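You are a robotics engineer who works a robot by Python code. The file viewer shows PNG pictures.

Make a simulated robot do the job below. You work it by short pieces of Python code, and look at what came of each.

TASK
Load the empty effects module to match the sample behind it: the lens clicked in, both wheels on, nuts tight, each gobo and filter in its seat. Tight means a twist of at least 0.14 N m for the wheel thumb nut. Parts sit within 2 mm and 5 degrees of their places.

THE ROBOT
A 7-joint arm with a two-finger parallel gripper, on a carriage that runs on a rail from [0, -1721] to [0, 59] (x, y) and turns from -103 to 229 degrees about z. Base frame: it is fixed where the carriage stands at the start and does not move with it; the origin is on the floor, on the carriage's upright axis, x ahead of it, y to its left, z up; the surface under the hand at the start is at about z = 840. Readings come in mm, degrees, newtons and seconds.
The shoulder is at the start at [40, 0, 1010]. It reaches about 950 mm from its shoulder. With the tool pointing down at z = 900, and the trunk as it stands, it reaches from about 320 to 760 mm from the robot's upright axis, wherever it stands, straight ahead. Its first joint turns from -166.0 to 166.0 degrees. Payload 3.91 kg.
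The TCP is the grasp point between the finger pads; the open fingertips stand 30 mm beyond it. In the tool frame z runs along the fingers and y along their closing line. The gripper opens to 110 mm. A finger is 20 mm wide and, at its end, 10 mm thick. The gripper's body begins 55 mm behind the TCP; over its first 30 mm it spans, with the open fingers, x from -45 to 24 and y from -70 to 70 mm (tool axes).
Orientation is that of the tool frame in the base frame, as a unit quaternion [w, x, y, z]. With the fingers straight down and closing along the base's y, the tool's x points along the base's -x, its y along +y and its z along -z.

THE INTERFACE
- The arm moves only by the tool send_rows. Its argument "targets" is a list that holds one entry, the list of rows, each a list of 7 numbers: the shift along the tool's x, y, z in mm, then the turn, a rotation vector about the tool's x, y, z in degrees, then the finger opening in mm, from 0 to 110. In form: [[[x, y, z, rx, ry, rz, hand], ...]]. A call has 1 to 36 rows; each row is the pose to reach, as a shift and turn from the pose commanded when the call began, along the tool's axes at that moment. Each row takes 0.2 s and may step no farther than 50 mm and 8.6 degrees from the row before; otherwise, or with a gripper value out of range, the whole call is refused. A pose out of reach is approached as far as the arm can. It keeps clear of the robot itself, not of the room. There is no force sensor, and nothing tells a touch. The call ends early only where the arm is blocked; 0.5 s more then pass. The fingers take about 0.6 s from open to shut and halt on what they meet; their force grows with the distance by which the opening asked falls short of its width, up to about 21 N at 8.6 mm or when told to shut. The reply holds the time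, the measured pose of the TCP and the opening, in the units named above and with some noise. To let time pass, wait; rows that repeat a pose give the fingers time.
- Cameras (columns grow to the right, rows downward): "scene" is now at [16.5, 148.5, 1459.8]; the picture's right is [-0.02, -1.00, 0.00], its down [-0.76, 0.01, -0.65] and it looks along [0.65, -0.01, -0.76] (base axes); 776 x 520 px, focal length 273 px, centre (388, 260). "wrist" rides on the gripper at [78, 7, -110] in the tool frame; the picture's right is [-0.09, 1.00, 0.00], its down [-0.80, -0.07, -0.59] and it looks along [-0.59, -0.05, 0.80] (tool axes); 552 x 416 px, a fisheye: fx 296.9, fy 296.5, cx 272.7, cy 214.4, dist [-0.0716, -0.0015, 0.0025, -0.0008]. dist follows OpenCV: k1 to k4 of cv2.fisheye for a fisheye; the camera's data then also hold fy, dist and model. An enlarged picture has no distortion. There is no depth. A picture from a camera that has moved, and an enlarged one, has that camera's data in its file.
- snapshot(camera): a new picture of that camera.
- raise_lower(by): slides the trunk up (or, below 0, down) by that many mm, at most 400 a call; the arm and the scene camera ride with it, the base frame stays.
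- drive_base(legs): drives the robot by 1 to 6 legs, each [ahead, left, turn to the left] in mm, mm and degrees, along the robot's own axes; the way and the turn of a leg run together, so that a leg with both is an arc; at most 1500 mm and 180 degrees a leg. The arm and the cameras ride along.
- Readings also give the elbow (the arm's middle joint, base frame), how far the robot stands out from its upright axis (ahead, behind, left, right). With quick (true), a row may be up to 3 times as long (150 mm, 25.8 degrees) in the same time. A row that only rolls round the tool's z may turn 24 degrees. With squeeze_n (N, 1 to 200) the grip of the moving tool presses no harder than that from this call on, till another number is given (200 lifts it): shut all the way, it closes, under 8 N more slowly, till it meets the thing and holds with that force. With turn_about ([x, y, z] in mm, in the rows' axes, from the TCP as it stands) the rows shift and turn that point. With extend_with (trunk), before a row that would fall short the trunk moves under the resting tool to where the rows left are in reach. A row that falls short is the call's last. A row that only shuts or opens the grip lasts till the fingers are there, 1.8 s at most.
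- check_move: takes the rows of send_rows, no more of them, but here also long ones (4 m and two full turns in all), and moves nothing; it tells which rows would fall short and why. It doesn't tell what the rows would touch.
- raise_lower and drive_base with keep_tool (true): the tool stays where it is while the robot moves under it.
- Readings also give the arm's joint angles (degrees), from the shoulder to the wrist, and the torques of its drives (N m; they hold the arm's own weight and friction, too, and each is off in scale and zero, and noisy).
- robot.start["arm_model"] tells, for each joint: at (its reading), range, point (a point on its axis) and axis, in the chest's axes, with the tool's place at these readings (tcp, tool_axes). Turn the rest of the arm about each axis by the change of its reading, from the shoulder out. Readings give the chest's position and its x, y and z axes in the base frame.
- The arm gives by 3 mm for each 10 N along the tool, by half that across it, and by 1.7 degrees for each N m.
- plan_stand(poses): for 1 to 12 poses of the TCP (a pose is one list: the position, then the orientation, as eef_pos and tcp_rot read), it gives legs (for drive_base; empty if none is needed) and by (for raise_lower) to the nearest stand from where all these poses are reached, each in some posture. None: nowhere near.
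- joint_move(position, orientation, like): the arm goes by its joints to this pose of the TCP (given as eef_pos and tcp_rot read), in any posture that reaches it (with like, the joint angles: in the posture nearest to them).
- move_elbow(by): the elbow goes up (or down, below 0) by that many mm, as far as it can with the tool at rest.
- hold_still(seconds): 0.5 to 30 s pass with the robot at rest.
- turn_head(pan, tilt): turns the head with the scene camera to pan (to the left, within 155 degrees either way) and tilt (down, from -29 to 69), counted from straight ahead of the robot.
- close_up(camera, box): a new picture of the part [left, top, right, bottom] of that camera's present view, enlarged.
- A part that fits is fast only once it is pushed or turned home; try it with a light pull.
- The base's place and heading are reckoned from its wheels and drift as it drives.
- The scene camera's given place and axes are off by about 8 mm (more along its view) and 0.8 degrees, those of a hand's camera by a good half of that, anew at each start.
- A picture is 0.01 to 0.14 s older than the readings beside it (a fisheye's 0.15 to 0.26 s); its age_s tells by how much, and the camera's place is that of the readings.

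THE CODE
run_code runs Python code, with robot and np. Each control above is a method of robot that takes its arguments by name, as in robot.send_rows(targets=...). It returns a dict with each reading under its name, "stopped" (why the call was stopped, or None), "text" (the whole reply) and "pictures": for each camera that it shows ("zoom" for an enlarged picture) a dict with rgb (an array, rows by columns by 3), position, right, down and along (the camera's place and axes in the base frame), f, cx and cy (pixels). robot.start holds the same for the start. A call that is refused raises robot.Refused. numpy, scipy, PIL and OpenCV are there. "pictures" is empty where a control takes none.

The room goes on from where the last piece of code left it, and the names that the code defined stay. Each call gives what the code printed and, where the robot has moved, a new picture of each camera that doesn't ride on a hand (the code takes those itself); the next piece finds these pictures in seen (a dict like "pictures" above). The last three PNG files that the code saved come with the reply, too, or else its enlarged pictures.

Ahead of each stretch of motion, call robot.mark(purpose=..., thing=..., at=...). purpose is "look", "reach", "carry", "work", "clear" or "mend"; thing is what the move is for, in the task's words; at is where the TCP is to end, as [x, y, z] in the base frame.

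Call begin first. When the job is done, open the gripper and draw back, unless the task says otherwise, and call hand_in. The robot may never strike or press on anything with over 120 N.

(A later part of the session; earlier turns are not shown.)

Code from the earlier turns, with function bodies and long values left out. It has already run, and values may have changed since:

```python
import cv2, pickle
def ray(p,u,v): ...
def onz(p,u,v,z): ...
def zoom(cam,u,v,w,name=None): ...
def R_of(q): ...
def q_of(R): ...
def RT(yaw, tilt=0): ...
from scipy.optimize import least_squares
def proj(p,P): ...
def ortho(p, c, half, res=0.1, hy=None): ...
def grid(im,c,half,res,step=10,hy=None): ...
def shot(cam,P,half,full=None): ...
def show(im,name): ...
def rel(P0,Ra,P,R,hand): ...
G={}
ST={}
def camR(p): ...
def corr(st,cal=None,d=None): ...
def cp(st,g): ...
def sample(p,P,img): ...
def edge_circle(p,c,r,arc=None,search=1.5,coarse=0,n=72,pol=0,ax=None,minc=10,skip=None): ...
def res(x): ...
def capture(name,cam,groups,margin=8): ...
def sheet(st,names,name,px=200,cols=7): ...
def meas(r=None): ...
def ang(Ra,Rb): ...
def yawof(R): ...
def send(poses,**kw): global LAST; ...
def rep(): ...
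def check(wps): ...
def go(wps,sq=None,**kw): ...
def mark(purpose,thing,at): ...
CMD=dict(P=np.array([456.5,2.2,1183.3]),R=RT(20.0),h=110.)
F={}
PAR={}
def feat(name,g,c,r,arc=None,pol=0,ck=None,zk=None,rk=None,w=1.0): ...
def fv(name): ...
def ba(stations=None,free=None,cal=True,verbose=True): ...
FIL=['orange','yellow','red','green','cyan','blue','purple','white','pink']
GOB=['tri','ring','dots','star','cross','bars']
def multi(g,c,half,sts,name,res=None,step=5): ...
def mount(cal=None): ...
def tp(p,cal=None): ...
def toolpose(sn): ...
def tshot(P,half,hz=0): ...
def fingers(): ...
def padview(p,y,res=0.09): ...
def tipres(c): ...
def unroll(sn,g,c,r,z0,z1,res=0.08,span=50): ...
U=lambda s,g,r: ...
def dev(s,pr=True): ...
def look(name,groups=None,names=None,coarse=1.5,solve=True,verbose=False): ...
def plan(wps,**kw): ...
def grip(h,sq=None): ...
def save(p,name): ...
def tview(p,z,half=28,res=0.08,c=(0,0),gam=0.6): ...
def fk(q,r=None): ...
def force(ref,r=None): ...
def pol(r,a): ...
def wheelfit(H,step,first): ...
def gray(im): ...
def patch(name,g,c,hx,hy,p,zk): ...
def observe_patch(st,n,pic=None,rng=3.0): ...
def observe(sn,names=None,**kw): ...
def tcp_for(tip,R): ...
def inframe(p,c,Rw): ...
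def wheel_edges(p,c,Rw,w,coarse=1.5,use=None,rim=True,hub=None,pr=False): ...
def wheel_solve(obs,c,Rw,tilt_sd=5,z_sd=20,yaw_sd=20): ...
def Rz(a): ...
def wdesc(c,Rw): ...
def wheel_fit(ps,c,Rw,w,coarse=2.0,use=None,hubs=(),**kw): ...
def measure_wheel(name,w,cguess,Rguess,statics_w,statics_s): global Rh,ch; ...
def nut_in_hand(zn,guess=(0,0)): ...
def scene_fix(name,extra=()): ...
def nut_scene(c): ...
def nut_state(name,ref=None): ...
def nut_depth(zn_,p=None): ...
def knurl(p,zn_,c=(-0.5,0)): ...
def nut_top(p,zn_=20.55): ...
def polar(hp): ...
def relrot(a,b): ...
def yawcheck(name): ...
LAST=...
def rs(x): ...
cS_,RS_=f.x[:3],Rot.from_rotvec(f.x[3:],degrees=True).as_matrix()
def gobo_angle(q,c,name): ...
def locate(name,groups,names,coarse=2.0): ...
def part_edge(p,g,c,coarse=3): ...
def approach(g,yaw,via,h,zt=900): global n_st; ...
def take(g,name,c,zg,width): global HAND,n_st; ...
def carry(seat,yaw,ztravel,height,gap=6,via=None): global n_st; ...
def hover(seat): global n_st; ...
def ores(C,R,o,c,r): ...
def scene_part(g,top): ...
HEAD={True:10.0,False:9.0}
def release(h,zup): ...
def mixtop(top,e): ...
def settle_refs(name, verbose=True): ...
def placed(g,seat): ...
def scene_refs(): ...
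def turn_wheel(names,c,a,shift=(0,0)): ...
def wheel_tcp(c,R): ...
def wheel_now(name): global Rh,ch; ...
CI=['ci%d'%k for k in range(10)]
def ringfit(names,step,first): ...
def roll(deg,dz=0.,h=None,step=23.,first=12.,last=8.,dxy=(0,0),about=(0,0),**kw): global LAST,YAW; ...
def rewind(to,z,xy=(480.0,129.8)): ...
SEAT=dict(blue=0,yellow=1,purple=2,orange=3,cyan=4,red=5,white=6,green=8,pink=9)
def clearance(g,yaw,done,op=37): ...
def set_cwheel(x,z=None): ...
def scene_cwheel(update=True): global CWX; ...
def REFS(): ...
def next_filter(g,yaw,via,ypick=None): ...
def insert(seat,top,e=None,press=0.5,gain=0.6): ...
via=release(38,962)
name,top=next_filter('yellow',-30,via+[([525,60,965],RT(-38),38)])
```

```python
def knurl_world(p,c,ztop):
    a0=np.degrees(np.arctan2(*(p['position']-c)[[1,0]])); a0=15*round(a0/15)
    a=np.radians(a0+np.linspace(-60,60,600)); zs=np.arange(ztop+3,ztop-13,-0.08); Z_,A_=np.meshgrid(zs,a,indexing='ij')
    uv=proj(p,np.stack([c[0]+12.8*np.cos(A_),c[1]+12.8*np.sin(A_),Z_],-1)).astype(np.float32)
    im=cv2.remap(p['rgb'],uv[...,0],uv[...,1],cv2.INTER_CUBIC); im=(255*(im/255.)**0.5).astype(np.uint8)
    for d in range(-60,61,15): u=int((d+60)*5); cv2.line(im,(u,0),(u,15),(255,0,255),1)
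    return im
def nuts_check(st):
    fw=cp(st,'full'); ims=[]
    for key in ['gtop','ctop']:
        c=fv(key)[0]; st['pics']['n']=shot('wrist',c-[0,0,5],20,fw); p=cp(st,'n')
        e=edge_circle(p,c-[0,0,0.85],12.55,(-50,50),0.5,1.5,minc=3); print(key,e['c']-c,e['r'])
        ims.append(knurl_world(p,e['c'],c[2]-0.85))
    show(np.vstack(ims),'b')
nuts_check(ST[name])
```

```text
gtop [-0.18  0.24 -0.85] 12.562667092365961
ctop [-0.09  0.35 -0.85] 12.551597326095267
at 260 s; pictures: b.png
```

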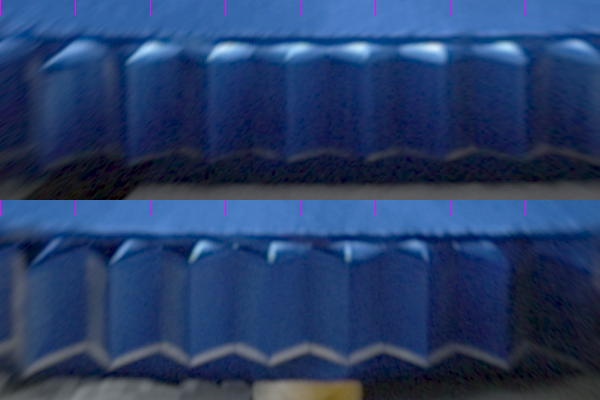

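```python
HAND['c']=np.array([0.8,0,23.19])
insert('ci1',top)
via=release(38,950); placed('yellow','ci1')
name,top=next_filter('purple',-8,via)
```

```text
t 261.5 cmd [447.3   79.67 926.37] yaw -30.0 err [-0.9  -0.87  1.13] [ 0.03  0.11 -0.02] open 26.1 q [-6.1, 16.8, -28.7, 121.4, 11.4, 44.5, 20.4] tq [-0.74, -11.38, -0.24, -5.42, 0.08, -0.02, -0.07]
force [-0.53 -0.57  0.09]
{'ci2': 0.07, 'ci7': 0.05, 'ci8': 0.04, 'ci9': 0.04, 'in_blue': 0.1, 'in_white': 0.08}
w79 vision-cmd [-0.18 -1.29  0.91] [-0.08  0.    0.  ] tip [-0.18 -1.34  0.91] | reading-cmd [-0.9  -0.87  1.13]
in hand [ 0.71 -0.02 23.19] r 13.45 part top [446.49  78.68 904.08] seat [446.45  79.06 894.58] miss [ 0.04 -0.38]
t 262.2 cmd [447.3   79.67 926.37] yaw -30.0 err [-1.   -1.07  1.03] [ 0.03  0.11 -0.13] open 37.9 q [-6.0, 16.8, -28.7, 121.4, 11.4, 44.5, 20.4] tq [-0.79, -11.59, -0.07, -5.77, 0.13, -0.02, -0.11]
t 264.5 cmd [417.06 -58.52 898.  ] yaw -8.0 err [-0.26 -1.58 -0.4 ] [-0.12 -0.11  0.2 ] open 37.9 q [14.6, 19.2, -28.2, 124.5, 14.1, 39.2, -24.5] tq [-0.71, -12.16, -0.14, -4.96, 0.19, -0.07, -0.13]
{'purple': 0.09, 'pink': 0.11}
w80 vision-cmd [ 0.17 -2.23  0.6 ] [-0.19 -0.13  0.06] tip [ 0.24 -2.33  0.6 ] | reading-cmd [-0.26 -1.58 -0.4 ]
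purple seen at [416.56 -59.72 856.31] scene None
scene wheel [479.97 128.81 182.05] [2, 3, 7, 8, 9] max res 0.10 refs 6
t 265.4 cmd [416.32 -57.38 879.7 ] yaw -8.0 err [-0.42 -1.32  0.4 ] [-0.12 -0.11  0.2 ] open 37.9 q [15.6, 21.2, -26.9, 125.3, 15.9, 36.6, -25.9] tq [-0.57, -12.52, -0.19, -4.68, 0.18, -0.09, -0.13]
t 266.0 cmd [416.32 -57.38 879.7 ] yaw -8.0 err [-0.52 -1.22  0.3 ] [-0.01 -0.11  0.2 ] open 25.8 q [15.6, 21.2, -26.9, 125.3, 15.9, 36.6, -25.9] tq [-0.85, -12.12, -0.4, -4.82, 0.1, -0.04, -0.09]
{'pink': 0.13}
w81 vision-cmd [-0.38 -0.48  0.26] [-0.01  0.05  0.08] tip [-0.4  -0.48  0.26] | reading-cmd [-0.52 -1.22  0.3 ]
in hand [-0.87  0.2  23.39] r 13.79 sd 0.07 frac 0.88
t 268.5 cmd [481.43  70.08 939.17] yaw -8.0 err [-0.63 -0.98  0.13] [-0.12 -0.11  0.2 ] open 25.8 q [0.3, 19.2, -23.6, 114.6, 10.1, 48.1, -1.6] tq [-0.65, -13.33, -0.1, -5.83, 0.14, -0.07, -0.13]
{'ci7': 0.04, 'ci8': 0.04, 'ci9': 0.08, 'in_blue': 0.12, 'in_red': 0.06, 'in_white': 0.04}
w82 vision-cmd [-0.3  -0.02  1.31] [-0.11 -0.22  0.19] tip [-0.18 -0.08  1.31] | reading-cmd [-0.63 -0.98  0.13]
in hand [-1.36 -0.01 23.39] r 13.52 part top [482.57  69.82 917.09] seat [482.12  68.85 894.58] miss [0.45 0.97]
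  seated yellow off [-0.17  0.23] r 13.37
at 269 s; pictures: scene, w.png, a.png
```

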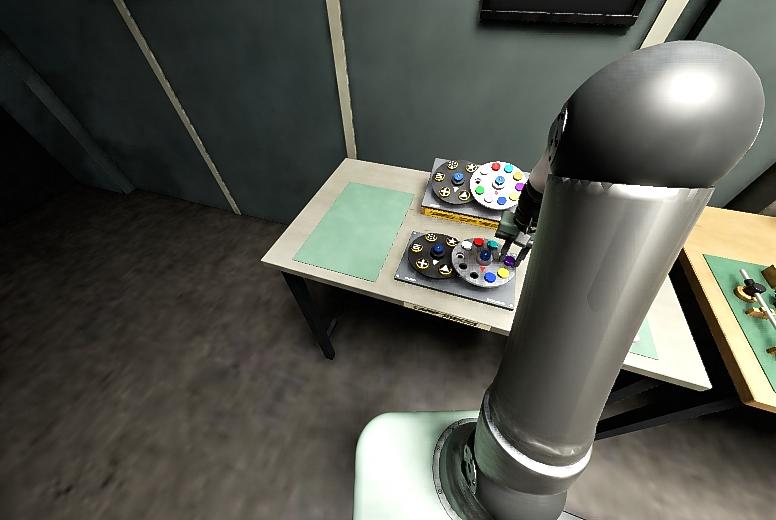

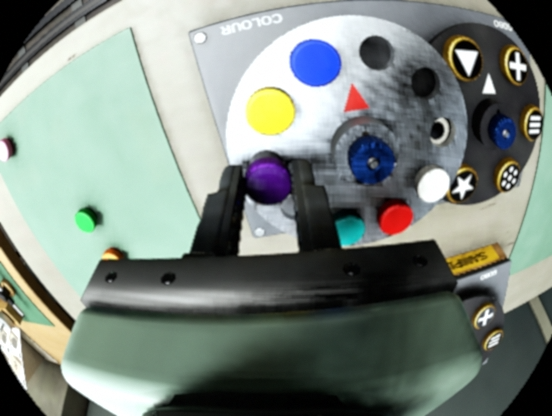

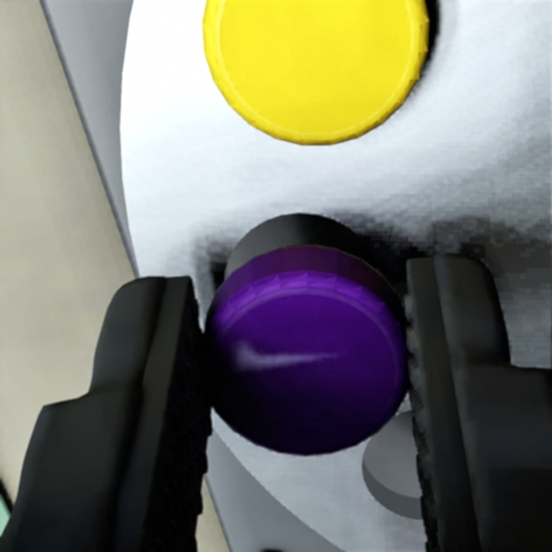

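```python
HAND['c']=np.array([-1.3,0,23.1])
insert('ci2',top,gain=0.65)
via=release(38,950); placed('purple','ci2')
name,top=next_filter('orange',26,via,ypick=10)
```

```text
t 269.6 cmd [481.14  69.45 926.28] yaw -8.0 err [ 0.56 -1.45  1.02] [-0.12 -0.11  0.2 ] open 25.8 q [0.8, 20.4, -23.2, 115.3, 10.9, 46.2, -2.4] tq [-0.74, -13.08, -0.06, -6.11, 0.13, 0.05, -0.07]
force [-0.38  0.1   0.55]
{'ci7': 0.04, 'ci8': 0.06, 'ci9': 0.11, 'in_blue': 0.13, 'in_white': 0.09, 'in_yellow': 0.04}
w83 vision-cmd [-0.1  -0.47  1.03] [-0.25 -0.29  0.55] tip [ 0.05 -0.6   1.03] | reading-cmd [ 0.56 -1.45  1.02]
in hand [-1.13 -0.02 23.1 ] r 13.50 part top [482.28  68.71 904.21] seat [482.12  68.85 894.58] miss [ 0.16 -0.14]
t 270.2 cmd [481.14  69.45 926.28] yaw -8.0 err [ 0.56 -1.45  1.12] [-0.12 -0.11  0.2 ] open 37.9 q [0.8, 20.4, -23.2, 115.3, 10.9, 46.2, -2.4] tq [-0.76, -13.18, -0.1, -5.92, 0.12, 0.0, -0.11]
t 272.9 cmd [ 572.03 -131.26  898.  ] yaw 10.0 err [-0.23 -0.54  0.8 ] [ 0.01 -0.11 -0.02] open 37.9 q [26.9, 39.0, -20.5, 89.5, 15.6, 54.2, -42.3] tq [-1.12, -19.41, -0.88, -6.08, 0.17, -0.1, -0.12]
{'orange': 0.05, 'green': 0.04}
w84 vision-cmd [-0.27 -1.62  0.58] [-0.13 -0.18 -0.18] tip [-0.18 -1.68  0.58] | reading-cmd [-0.23 -0.54  0.8 ]
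orange seen at [ 571.68 -132.51  856.31] scene None
scene wheel [479.83 128.77 181.71] [3, 7, 8, 9] max res 0.11 refs 6
t 273.8 cmd [ 571.86 -130.83  879.7 ] yaw 10.0 err [ 0.54 -0.47  0.3 ] [-0.1  -0.12 -0.02] open 37.9 q [27.2, 40.5, -19.9, 90.0, 16.2, 52.2, -42.5] tq [-0.62, -19.34, -0.84, -5.94, 0.19, -0.08, -0.14]
t 274.4 cmd [ 571.86 -130.83  879.7 ] yaw 10.0 err [ 0.54 -0.47  0.3 ] [-0.1  -0.12 -0.02] open 25.7 q [27.2, 40.5, -19.9, 90.0, 16.2, 52.1, -42.5] tq [-0.68, -19.05, -1.03, -6.24, 0.15, 0.0, -0.12]
{'green': 0.08}
w85 vision-cmd [ 0.11 -1.69 -0.01] [-0.11 -0.08 -0.09] tip [ 0.15 -1.75 -0.  ] | reading-cmd [ 0.54 -0.47  0.3 ]
in hand [-0.23 -0.04 23.39] r 13.53 sd 0.04 frac 0.90
t 277.3 cmd [516.51  82.54 939.17] yaw 26.0 err [-0.01 -1.74  0.93] [-0.09 -0.14  0.02] open 25.7 q [5.3, 23.1, -16.8, 107.8, 8.4, 50.3, -32.1] tq [-0.87, -14.91, 0.15, -6.11, 0.13, -0.06, -0.11]
{'ci7': 0.08, 'ci8': 0.04, 'ci9': 0.12, 'in_blue': 0.15, 'in_white': 0.07, 'in_yellow': 0.32}
w86 vision-cmd [-0.55 -0.83  1.27] [-0.33 -0.18  0.01] tip [-0.45 -1.    1.27] | reading-cmd [-0.01 -1.74  0.93]
in hand [-0.25 -0.01 23.39] r 13.48 part top [516.26  81.68 917.05] seat [516.53  81.31 894.58] miss [-0.26  0.37]
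  seated purple off [0.05 0.07] r 13.40
at 277 s; pictures: scene, w.png, a.png
```

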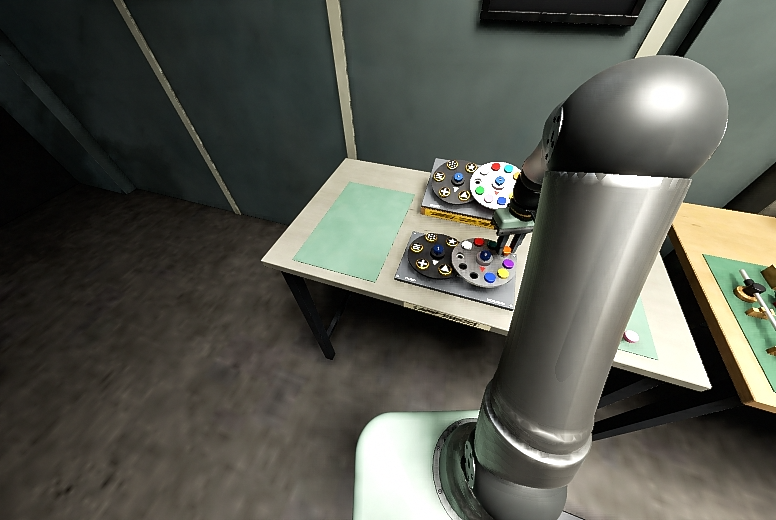

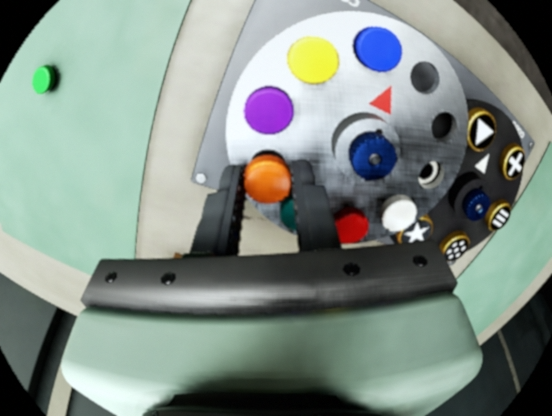

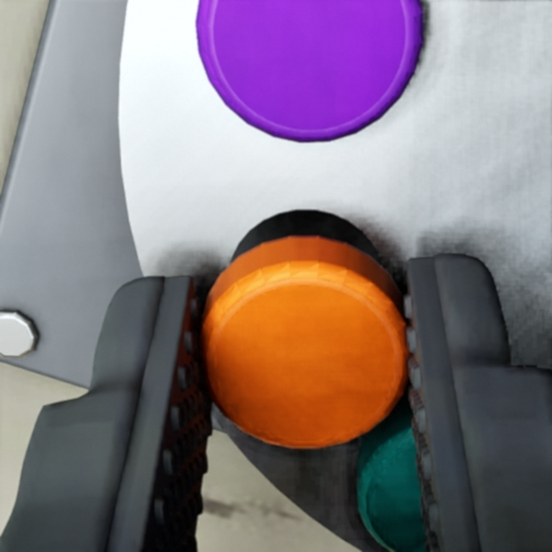

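```python
def seat_direct(name,seat):
    p=cp(ST[name],seat); c,r=fv(seat); e=edge_circle(p,c,r,(125,235),0.6,1.5,minc=4)
    if e is None: return
    f=least_squares(lambda x:np.hypot(*(e['E'][:,:2]-x).T)-10.97,c[:2]); print('seat edge seen off by',f.x-c[:2],'frac %.2f rms %.2f'%(e['frac'],f.fun.std())); return f.x-c[:2]
seat_direct(name,'ci3')
insert('ci3',top)
via=release(38,955); placed('orange','ci3')
name,top=next_filter('green',36,via,ypick=30); seat_direct(name,'ci8')
```

```text
seat edge seen off by [0.14 0.29] frac 1.00 rms 0.02
t 278.4 cmd [516.67  82.32 926.57] yaw 26.0 err [-0.37 -1.42  0.53] [-0.09 -0.14  0.02] open 25.7 q [5.5, 24.2, -16.5, 108.4, 8.8, 48.5, -32.5] tq [-0.61, -14.99, 0.08, -5.86, 0.17, -0.1, -0.13]
force [ 0.11 -0.03 -0.38]
{'ci7': 0.06, 'ci8': 0.04, 'ci9': 0.12, 'in_blue': 0.16, 'in_purple': 0.06, 'in_white': 0.12, 'in_yellow': 0.46}
w87 vision-cmd [-0.18 -0.55  1.01] [-0.33 -0.19  0.34] tip [-0.08 -0.72  1.01] | reading-cmd [-0.37 -1.42  0.53]
in hand [-1.06 -0.37 23.39] r 12.65 part top [517.68  81.77 904.19] seat [516.53  81.31 894.58] miss [1.15 0.46]
t 279.0 cmd [516.67  82.32 926.57] yaw 26.0 err [-0.37 -1.42  0.63] [-0.09 -0.14  0.02] open 38.1 q [5.5, 24.2, -16.5, 108.4, 8.8, 48.5, -32.5] tq [-0.8, -14.94, 0.05, -6.1, 0.12, -0.01, -0.1]
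t 281.9 cmd [ 514.22 -134.25  898.  ] yaw 30.0 err [ 0.98 -1.25  0.8 ] [ 0.    0.   -0.09] open 38.1 q [30.4, 32.0, -17.4, 101.0, 12.2, 48.9, -63.3] tq [-0.57, -16.95, -0.33, -5.78, 0.17, -0.14, -0.14]
{'green': 0.06}
w88 vision-cmd [ 0.58 -2.29 -0.13] [-0.05  0.01 -0.15] tip [ 0.57 -2.31 -0.13] | reading-cmd [ 0.98 -1.25  0.8 ]
green seen at [ 513.93 -135.59  856.31] scene None
scene wheel [479.76 128.81 181.37] [7, 8, 9] max res 0.10 refs 6
t 282.8 cmd [ 513.36 -133.27  879.7 ] yaw 30.0 err [ 0.94 -0.03  2.  ] [ 0.08  0.14 -0.09] open 38.1 q [30.8, 33.5, -16.8, 101.8, 12.8, 46.5, -63.6] tq [-0.87, -17.32, -0.4, -5.59, 0.16, -0.08, -0.1]
t 283.4 cmd [ 513.36 -133.27  879.7 ] yaw 30.0 err [0.94 0.07 2.  ] [ 0.08  0.14 -0.09] open 25.7 q [30.7, 33.5, -16.8, 101.9, 12.8, 46.5, -63.6] tq [-0.9, -17.14, -0.4, -5.68, 0.12, -0.06, -0.09]
nothing seen
in hand [ 0.22  0.18 23.39] r 13.49 sd 0.04 frac 0.85
t 286.9 cmd [443.83 177.78 939.17] yaw 36.0 err [ 0.07 -1.78  0.13] [ 0.18 -0.18  0.  ] open 25.7 q [-3.4, 15.1, -10.5, 119.1, 4.0, 46.0, -25.4] tq [-0.41, -12.07, 0.83, -6.0, 0.17, -0.03, -0.15]
{'ci9': 0.07, 'in_blue': 0.09, 'in_cyan': 0.1, 'in_purple': 0.07, 'in_yellow': 0.03}
w90 vision-cmd [-0.28 -1.12 -0.53] [ 0.09 -0.07  0.03] tip [-0.24 -1.07 -0.53] | reading-cmd [ 0.07 -1.78  0.13]
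in hand [-0.29  0.11 23.39] r 13.02 part top [443.75 176.95 915.25] seat [443.35 176.5  894.58] miss [0.4  0.46]
  seated orange off [-0.35  0.05] r 13.26
seat edge seen off by [0.02 0.12] frac 1.00 rms 0.02
at 287 s; pictures: scene, w.png, a.png
```

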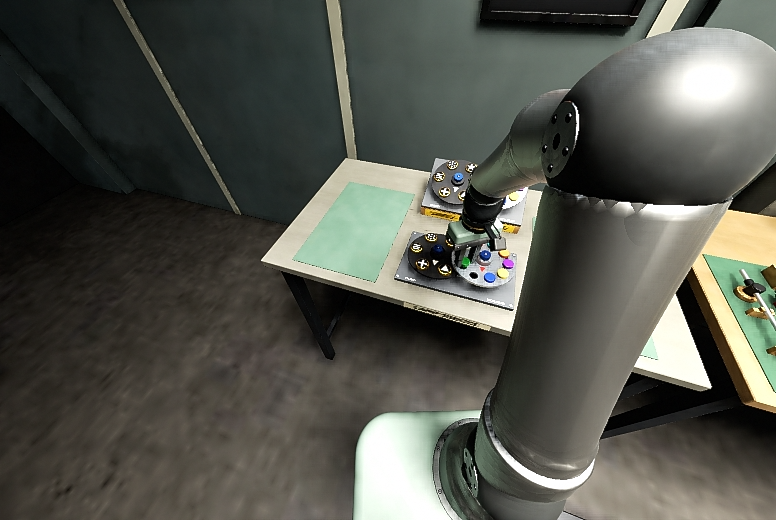

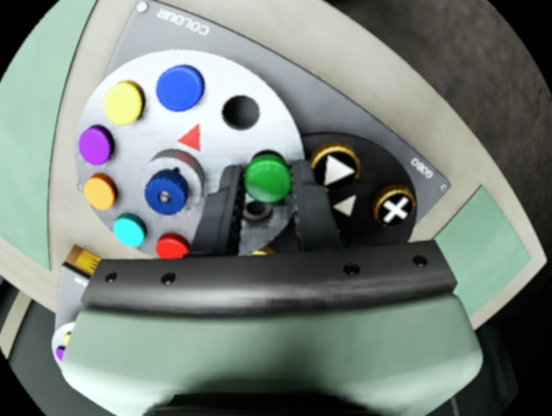

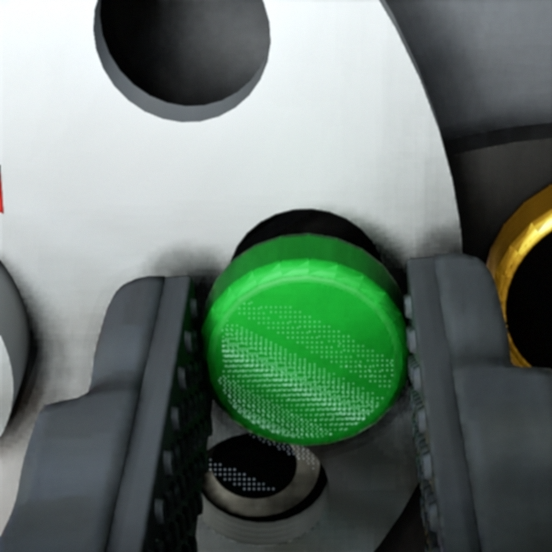

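```python
Pt,Rt=toolpose(name); top=Pt+Rt@HAND['c']; print(top)
insert('ci8',top-[0.3,0.25,0])
via=release(38,964); placed('green','ci8')
name,top=next_filter('pink',62,via+[([420,20,968],RT(32),38)],ypick=30); seat_direct(name,'ci9')
```

```text
[443.29 176.71 915.25]
t 287.9 cmd [444.04 177.8  926.57] yaw 36.0 err [ 0.46 -1.7   1.73] [ 0.14 -0.07 -0.14] open 25.7 q [-3.3, 16.3, -10.3, 119.8, 4.3, 44.2, -25.6] tq [-1.33, -12.14, 0.77, -5.03, 0.23, -0.01, -0.09]
force [-0.38  0.42 -1.4 ]
{'ci9': 0.06, 'in_blue': 0.1, 'in_cyan': 0.15, 'in_orange': 0.12, 'in_purple': 0.06, 'in_yellow': 0.04}
w91 vision-cmd [-0.51 -1.15  0.97] [-0.01 -0.09  0.02] tip [-0.46 -1.16  0.97] | reading-cmd [ 0.46 -1.7   1.73]
in hand [ 0.78  0.07 23.39] r 12.85 part top [442.9  176.24 904.14] seat [443.35 176.5  894.58] miss [-0.44 -0.25]
t 288.4 cmd [444.04 177.8  926.57] yaw 36.0 err [-0.54 -1.4  -0.07] [ 0.14 -0.07 -0.14] open 37.7 q [-3.3, 16.4, -10.3, 119.9, 4.3, 44.0, -25.6] tq [-0.41, -12.69, 0.73, -5.79, 0.21, -0.05, -0.14]
t 291.9 cmd [ 394.13 -217.35  898.  ] yaw 30.0 err [ 0.87 -1.35  1.7 ] [-0.11 -0.03 -0.09] open 37.7 q [39.3, 25.6, -24.2, 113.4, 14.7, 43.9, -82.0] tq [-0.89, -14.05, -0.27, -5.27, 0.21, -0.13, -0.08]
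{'pink': 0.02}
w92 vision-cmd [ 0.13 -1.96 -0.17] [-0.09  0.02 -0.03] tip [ 0.12 -2.   -0.17] | reading-cmd [ 0.87 -1.35  1.7 ]
pink seen at [ 393.91 -218.71  856.31] scene None
scene wheel [479.76 128.83 181.35] [7, 9] max res 0.08 refs 6
t 292.8 cmd [ 393.78 -216.71  879.7 ] yaw 30.0 err [-0.78 -2.19  0.5 ] [-0.11 -0.03 -0.09] open 37.7 q [40.2, 27.5, -23.2, 114.1, 15.8, 41.4, -83.0] tq [-0.54, -15.03, -0.42, -5.12, 0.18, -0.1, -0.15]
t 293.4 cmd [ 393.78 -216.71  879.7 ] yaw 30.0 err [-0.68 -2.19  0.6 ] [-0.11 -0.03 -0.09] open 25.7 q [40.2, 27.5, -23.2, 114.1, 15.8, 41.4, -83.0] tq [-0.86, -14.6, -0.54, -5.1, 0.13, -0.14, -0.1]
{'pink': 0.07}
w93 vision-cmd [-0.95 -2.57 -0.6 ] [-0.12  0.11 -0.08] tip [-1.01 -2.63 -0.6 ] | reading-cmd [-0.68 -2.19  0.6 ]
in hand [-1.59  0.02 23.39] r 13.53 sd 0.04 frac 0.94
t 296.9 cmd [421.75 145.9  939.17] yaw 62.0 err [-0.65 -1.8   0.53] [ 0.02 -0.26  0.26] open 25.7 q [4.9, 11.3, -5.0, 124.4, 1.3, 44.1, -52.9] tq [-0.65, -11.36, 1.01, -5.61, 0.14, -0.07, -0.08]
{'in_blue': 0.03, 'in_cyan': 0.16, 'in_orange': 0.06, 'in_purple': 0.06, 'in_yellow': 0.07}
w94 vision-cmd [ 0.02 -1.14  1.17] [-0.13 -0.09  0.12] tip [ 0.07 -1.21  1.17] | reading-cmd [-0.65 -1.8   0.53]
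in hand [-1.5   0.04 23.39] r 13.57 part top [422.47 146.05 916.95] seat [422.27 146.01 894.58] miss [0.2  0.04]
  seated green off [-0.25  0.11] r 13.25
seat edge seen off by [0.17 0.38] frac 1.00 rms 0.02
at 297 s; pictures: scene, w.png, a.png
```

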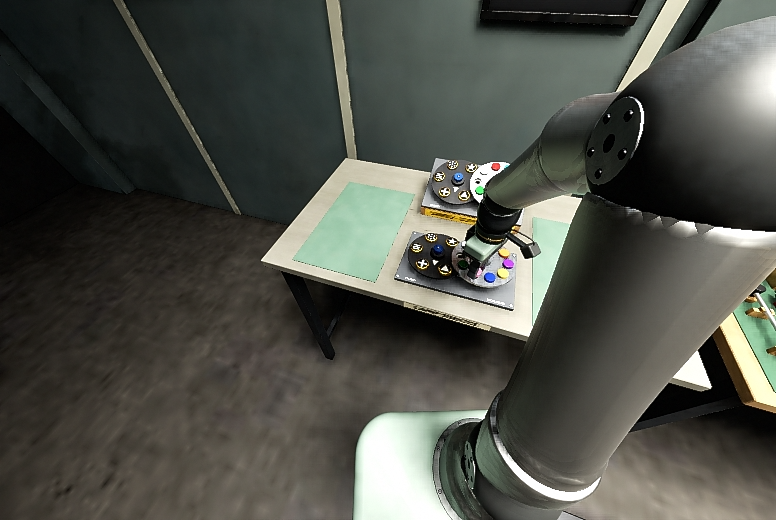

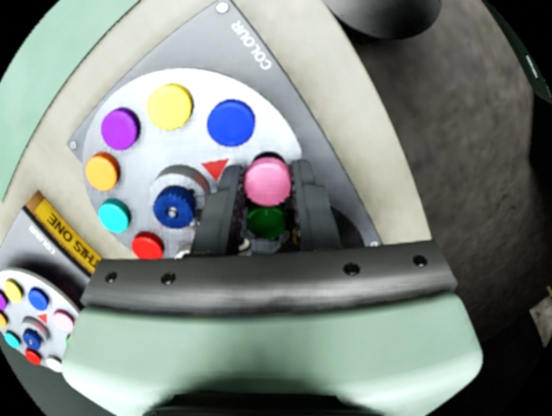

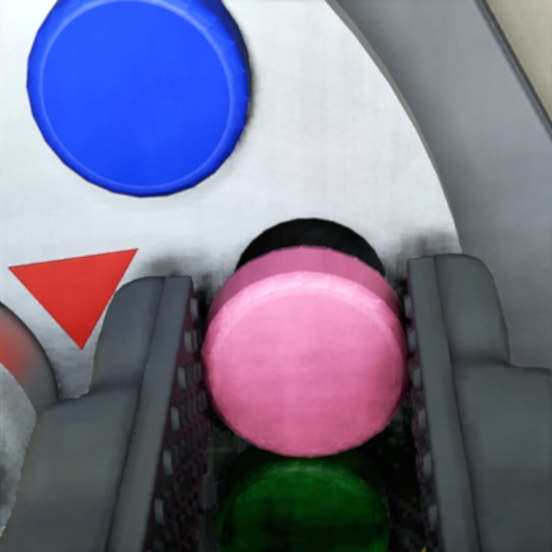

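```python
s=fv('ci9')[0]; REF=LAST; xy=CMD['P'][:2]+[0,0.25]; zs=s[2]+HEAD[False]+23.0; cwd=np.array([0.29,0.96])
go([(np.r_[xy,CMD['P'][2]-2.5],CMD['R'],0),(np.r_[xy,zs+2.2],CMD['R'],0),(np.r_[xy+1.6*cwd,zs+0.8],CMD['R'],0),(np.r_[xy+1.6*cwd,zs-0.3],CMD['R'],0)],acc=2,vend=0.7,vmax=4,blend=0.7)
print('force',force(REF))
def cwheel_by_filters():
    refs=['tG','tC','in_bars','in_cross','in_dots','in_tri']
    ss=capture('sn','scene',refs); observe('sn',refs,coarse=1.5); ba(['sn'],free=[],cal=False,verbose=False); fs=cp(ss,'full'); out={}
    for g in FIL:
        if 'in_'+g not in F: continue
        nom=np.r_[fv('ctop')[0][:2],PAR['z:citop']+HEAD[False]]+pol(60,198+36*SEAT[g]); ss['pics']['n']=shot('scene',nom,22,fs)
        e=part_edge(cp(ss,'n'),g,nom,3)
        if e and e['sd']<0.1 and e['frac']>0.8 and abs(e['r']-13.4)<0.25:
            d=e['c']-nom; t=pol(1,198+36*SEAT[g]+90); out[g]=d@t; print('  ',g,'off nominal',d[:2],'along the rim %.2f'%(d@t))
    print('  refs',list(ss['obs']),'mean turn %.2f deg'%(np.degrees(np.mean(list(out.values()))/60))); del ST['sn']
cwheel_by_filters(); hover('ci9'); save(tshot([5,0,30],30,8),'a')
```

```text
t 298.4 cmd [422.21 147.69 926.38] yaw 62.0 err [ 0.79 -1.79  0.52] [-0.14 -0.22  0.26] open 25.7 q [4.8, 12.8, -4.8, 124.9, 1.5, 42.3, -52.8] tq [-1.18, -11.42, 1.21, -5.82, 0.12, -0.08, -0.07]
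force [0.03 0.26 0.39]
   orange off nominal [0.09 0.77] along the rim 0.52
   yellow off nominal [ 0.17 -0.36] along the rim 0.35
   blue off nominal [-0.34 -0.67] along the rim 0.53
   purple off nominal [0.64 0.22] along the rim 0.64
  refs ['in_bars', 'in_cross', 'in_dots', 'in_tri', 'tG', 'tC'] mean turn 0.49 deg
{'in_blue': 0.04, 'in_cyan': 0.16, 'in_orange': 0.05, 'in_purple': 0.06, 'in_yellow': 0.12}
w95 vision-cmd [-0.8  -2.02  0.78] [-0.14 -0.19  0.32] tip [-0.7  -2.1   0.78] | reading-cmd [ 0.79 -1.79  0.52]
in hand [-2.04  0.3  23.39] r 12.92 part top [422.17 147.55 903.77] seat [422.27 146.01 894.58] miss [-0.1   1.53]
at 298 s; pictures: scene, a.png
```

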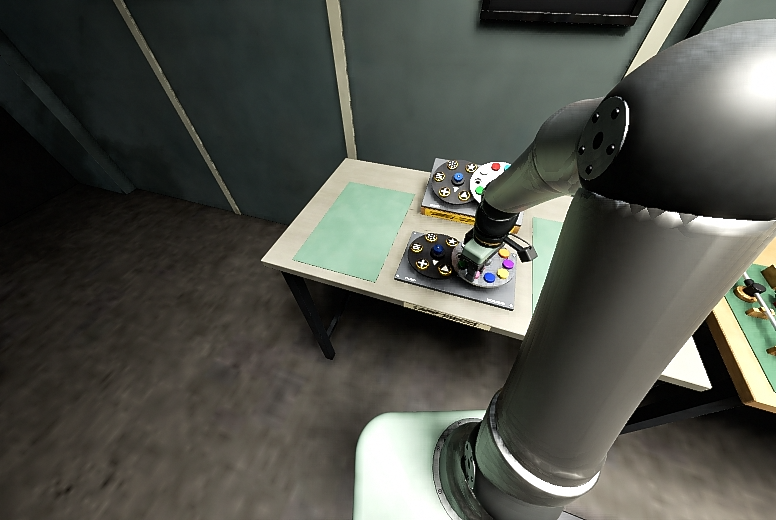

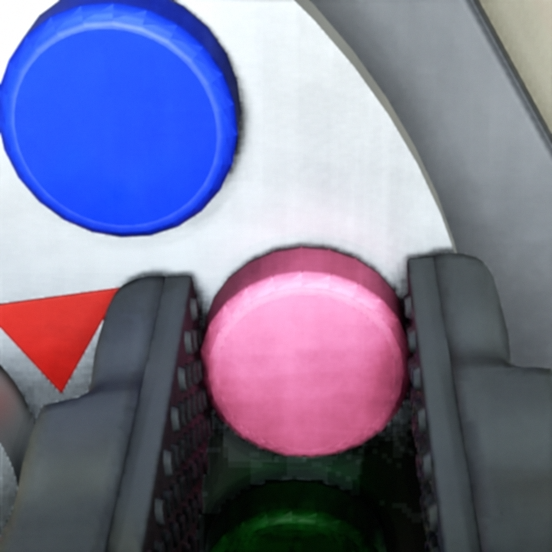

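```python
mark('clear','pink filter',[480,150,1060]); grip(38); placed('pink','ci9')
go([(np.r_[CMD['P'][:2],975],CMD['R'],38),([480,150,1060],RT(30),110)],blend=30,vend=2)
for k in [k for k in F if k.startswith('in_')]+CI:
    for s_ in ST.values(): s_['obs'].pop(k,None)
INS=['in_'+g for g in FIL+GOB if g!='ring']
for g in FIL:
    nom=np.r_[fv('ctop')[0][:2],PAR['z:citop']+HEAD[False]]+pol(60,198.4+36*SEAT[g]); PAR['x:in_'+g],PAR['y:in_'+g]=nom[:2]; G['in_'+g]=(nom,20)
feat('gtip','gn',fv('gtop')[0],1.98,pol=-1,ck='gs',zk='gtop',rk='top'); feat('ctip','cn',fv('ctop')[0],1.98,pol=-1,ck='cs',zk='ctop',rk='top')
G['gn']=(fv('gtop')[0],18); G['cn']=(fv('ctop')[0],18)
st=locate('wF',['tG','tC','gn','cn']+INS,['tG','tC','gtip','ctip'],coarse=2.5); save(st['full'],'w')
ss=capture('sF','scene',['tG','tC','gn','cn']+INS)
print(observe('sF',['tG','tC','gtip','ctip']+INS,coarse=1.5,search=0.55)); print(observe('wF',INS,coarse=1.5,search=0.55))
ba(['wF','sF'],free=[k for n in INS for k in F[n]['keys'][:3]],cal=False,verbose=False)
GSEAT=dict(tri=0,star=2,dots=3,bars=4,cross=5)
for n in INS:
    g=n[3:]; nom=(np.r_[fv('ctop')[0][:2],894.58+9.1]+pol(60,198+36*SEAT[g])) if g in FIL else (np.r_[fv('gtop')[0][:2],876.27+10.05]+pol(60,210+60*GSEAT[g]))
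    print(g,fv(n)[0]-nom,[s_ for s_ in('wF','sF') if n in ST[s_]['obs']],'' if g in FIL else 'angle %.1f'%gobo_angle(cp(ss,n),fv(n)[0],g))
ss['pics']['all']=shot('scene',(480,188,890),150,cp(ss,'full')); st['pics']['all']=shot('wrist',(480,188,890),150,cp(st,'full'))
show(np.vstack([ortho(cp(ss,'all'),(480,188,897),100,0.3,160),ortho(inframe(cp(ST['s0'],'smp'),cS_,RS_),(0,-60,10),100,0.3,160)]),'a')
nuts_check(st)
```

```text
t 298.9 cmd [422.21 147.69 926.38] yaw 62.0 err [ 0.69 -1.59  0.52] [-0.14 -0.22  0.26] open 37.8 q [4.8, 12.8, -4.8, 124.9, 1.4, 42.3, -52.8] tq [-0.77, -11.62, 0.96, -5.52, 0.13, -0.08, -0.1]
t 301.4 cmd [ 480.  150. 1060.] yaw 30.0 err [-0.8 -1.3  0.2] [-0.08 -0.14  0.02] open 110.2 q [2.9, 10.3, -8.3, 103.9, 1.4, 65.9, -21.6] tq [-0.85, -12.4, 0.97, -7.46, 0.1, 0.05, -0.15]
{'gtip': 0.05, 'ctip': 0.03, 'tG': 0.01, 'tC': 0.03}
wF vision-cmd [-0.82 -1.3  -1.71] [-0.19 -0.06  0.24] tip [-0.79 -1.4  -1.71] | reading-cmd [-0.8 -1.3  0.2]
['gtip', 'ctip', 'in_orange', 'in_yellow', 'in_red', 'in_green', 'in_cyan', 'in_blue', 'in_purple', 'in_white', 'in_pink', 'in_tri', 'in_dots', 'in_star', 'in_cross', 'in_bars', 'tG', 'tC']
['in_orange', 'in_yellow', 'in_red', 'in_green', 'in_cyan', 'in_blue', 'in_purple', 'in_white', 'in_pink', 'in_tri', 'in_dots', 'in_star', 'in_cross']
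orange [ 0.38  0.65 -0.31] ['wF', 'sF'] 
yellow [ 0.53 -0.46 -0.41] ['wF', 'sF'] 
red [-0.18  1.32 -0.36] ['wF', 'sF'] 
green [-0.95 -0.38 -0.4 ] ['wF', 'sF'] 
cyan [ 0.77  1.27 -0.52] ['wF', 'sF'] 
blue [ 0.11 -0.79 -0.47] ['wF', 'sF'] 
purple [ 1.07  0.07 -0.42] ['wF', 'sF'] 
white [-1.38  0.73 -0.08] ['wF', 'sF'] 
pink [-0.13 -0.22 -0.49] ['wF', 'sF'] 
tri [-0.79 -0.53  0.09] ['wF', 'sF'] angle 0.6
dots [-0.37  0.02  0.01] ['wF', 'sF'] angle 0.6
star [-0.67 -0.21 -0.12] ['wF', 'sF'] angle 0.5
cross [-0.56 -0.38  0.03] ['wF', 'sF'] angle 0.0
bars [-1.97 -0.46  1.9 ] ['sF'] angle 0.1
gtop [ 0.09 -0.06 -0.85] 12.610501801549553
ctop [-0.32 -0.07 -0.85] 12.968348968813586
at 301 s; pictures: scene, w.png, a.png, b.png
```

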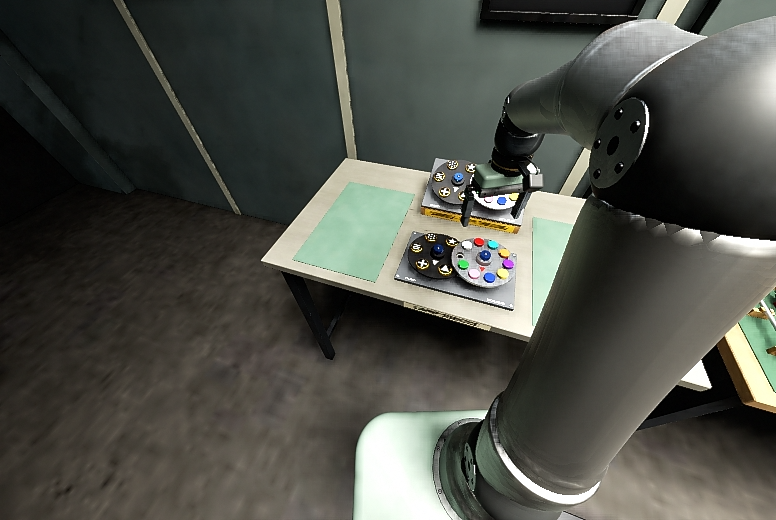

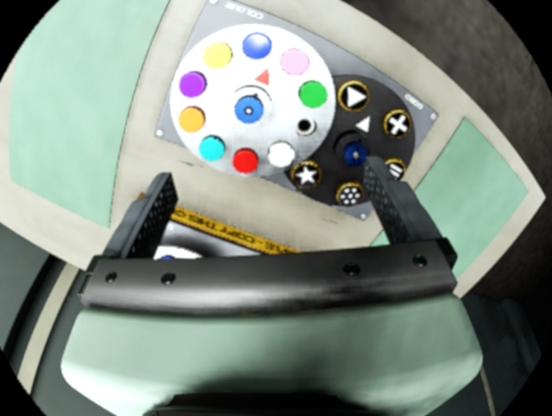

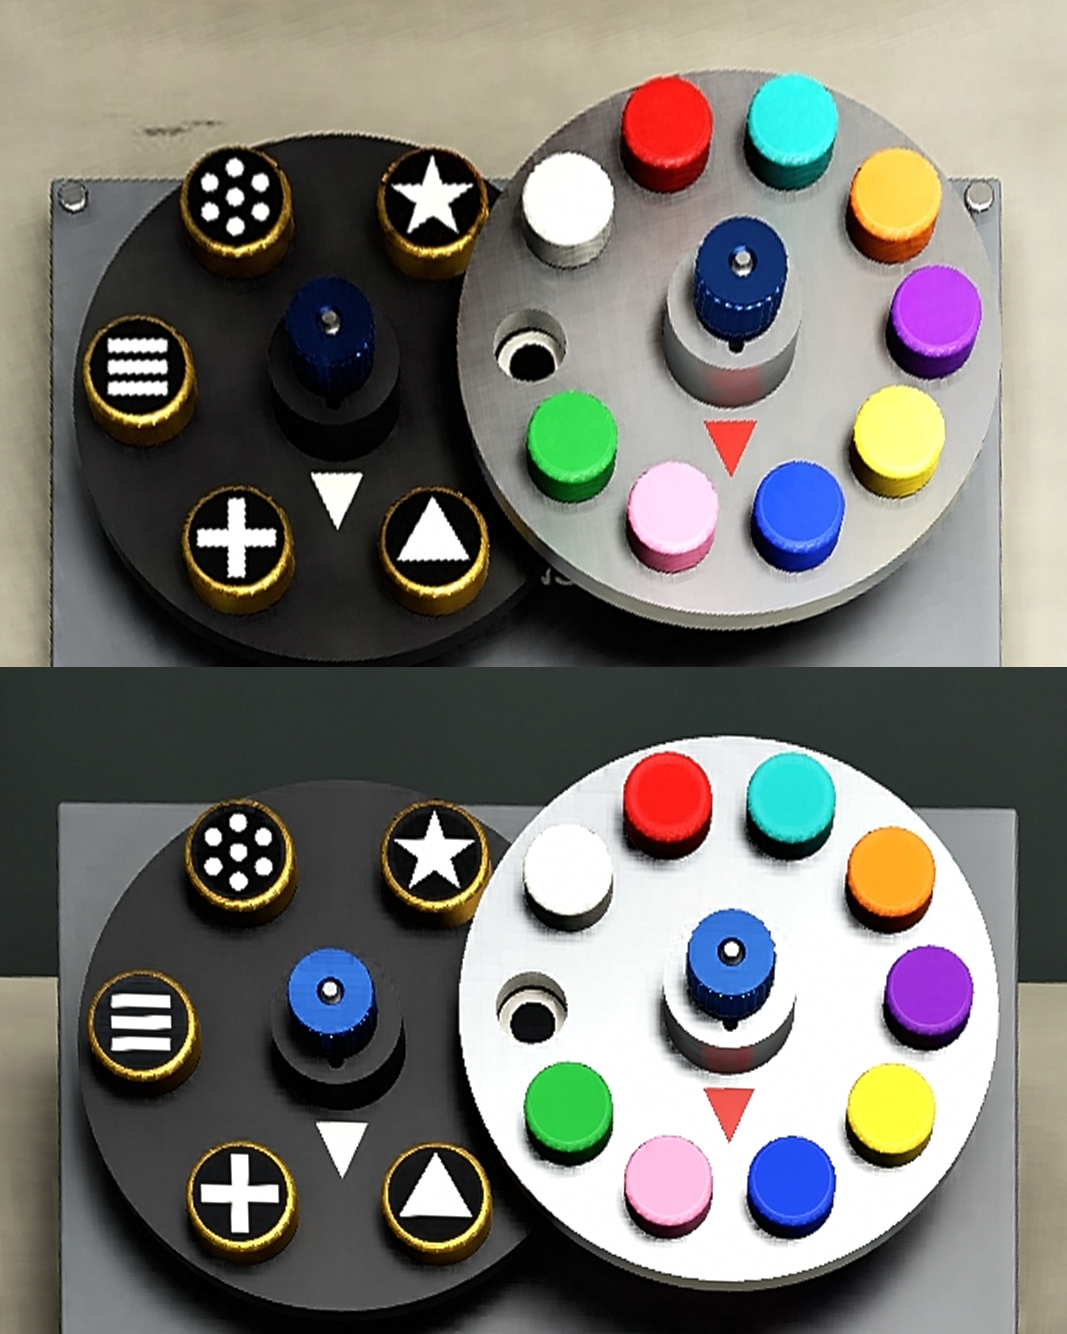

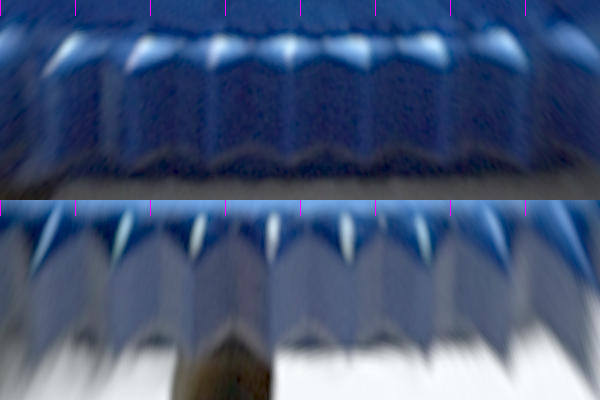

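Request:
hand_in()

```text
Handed in.
```

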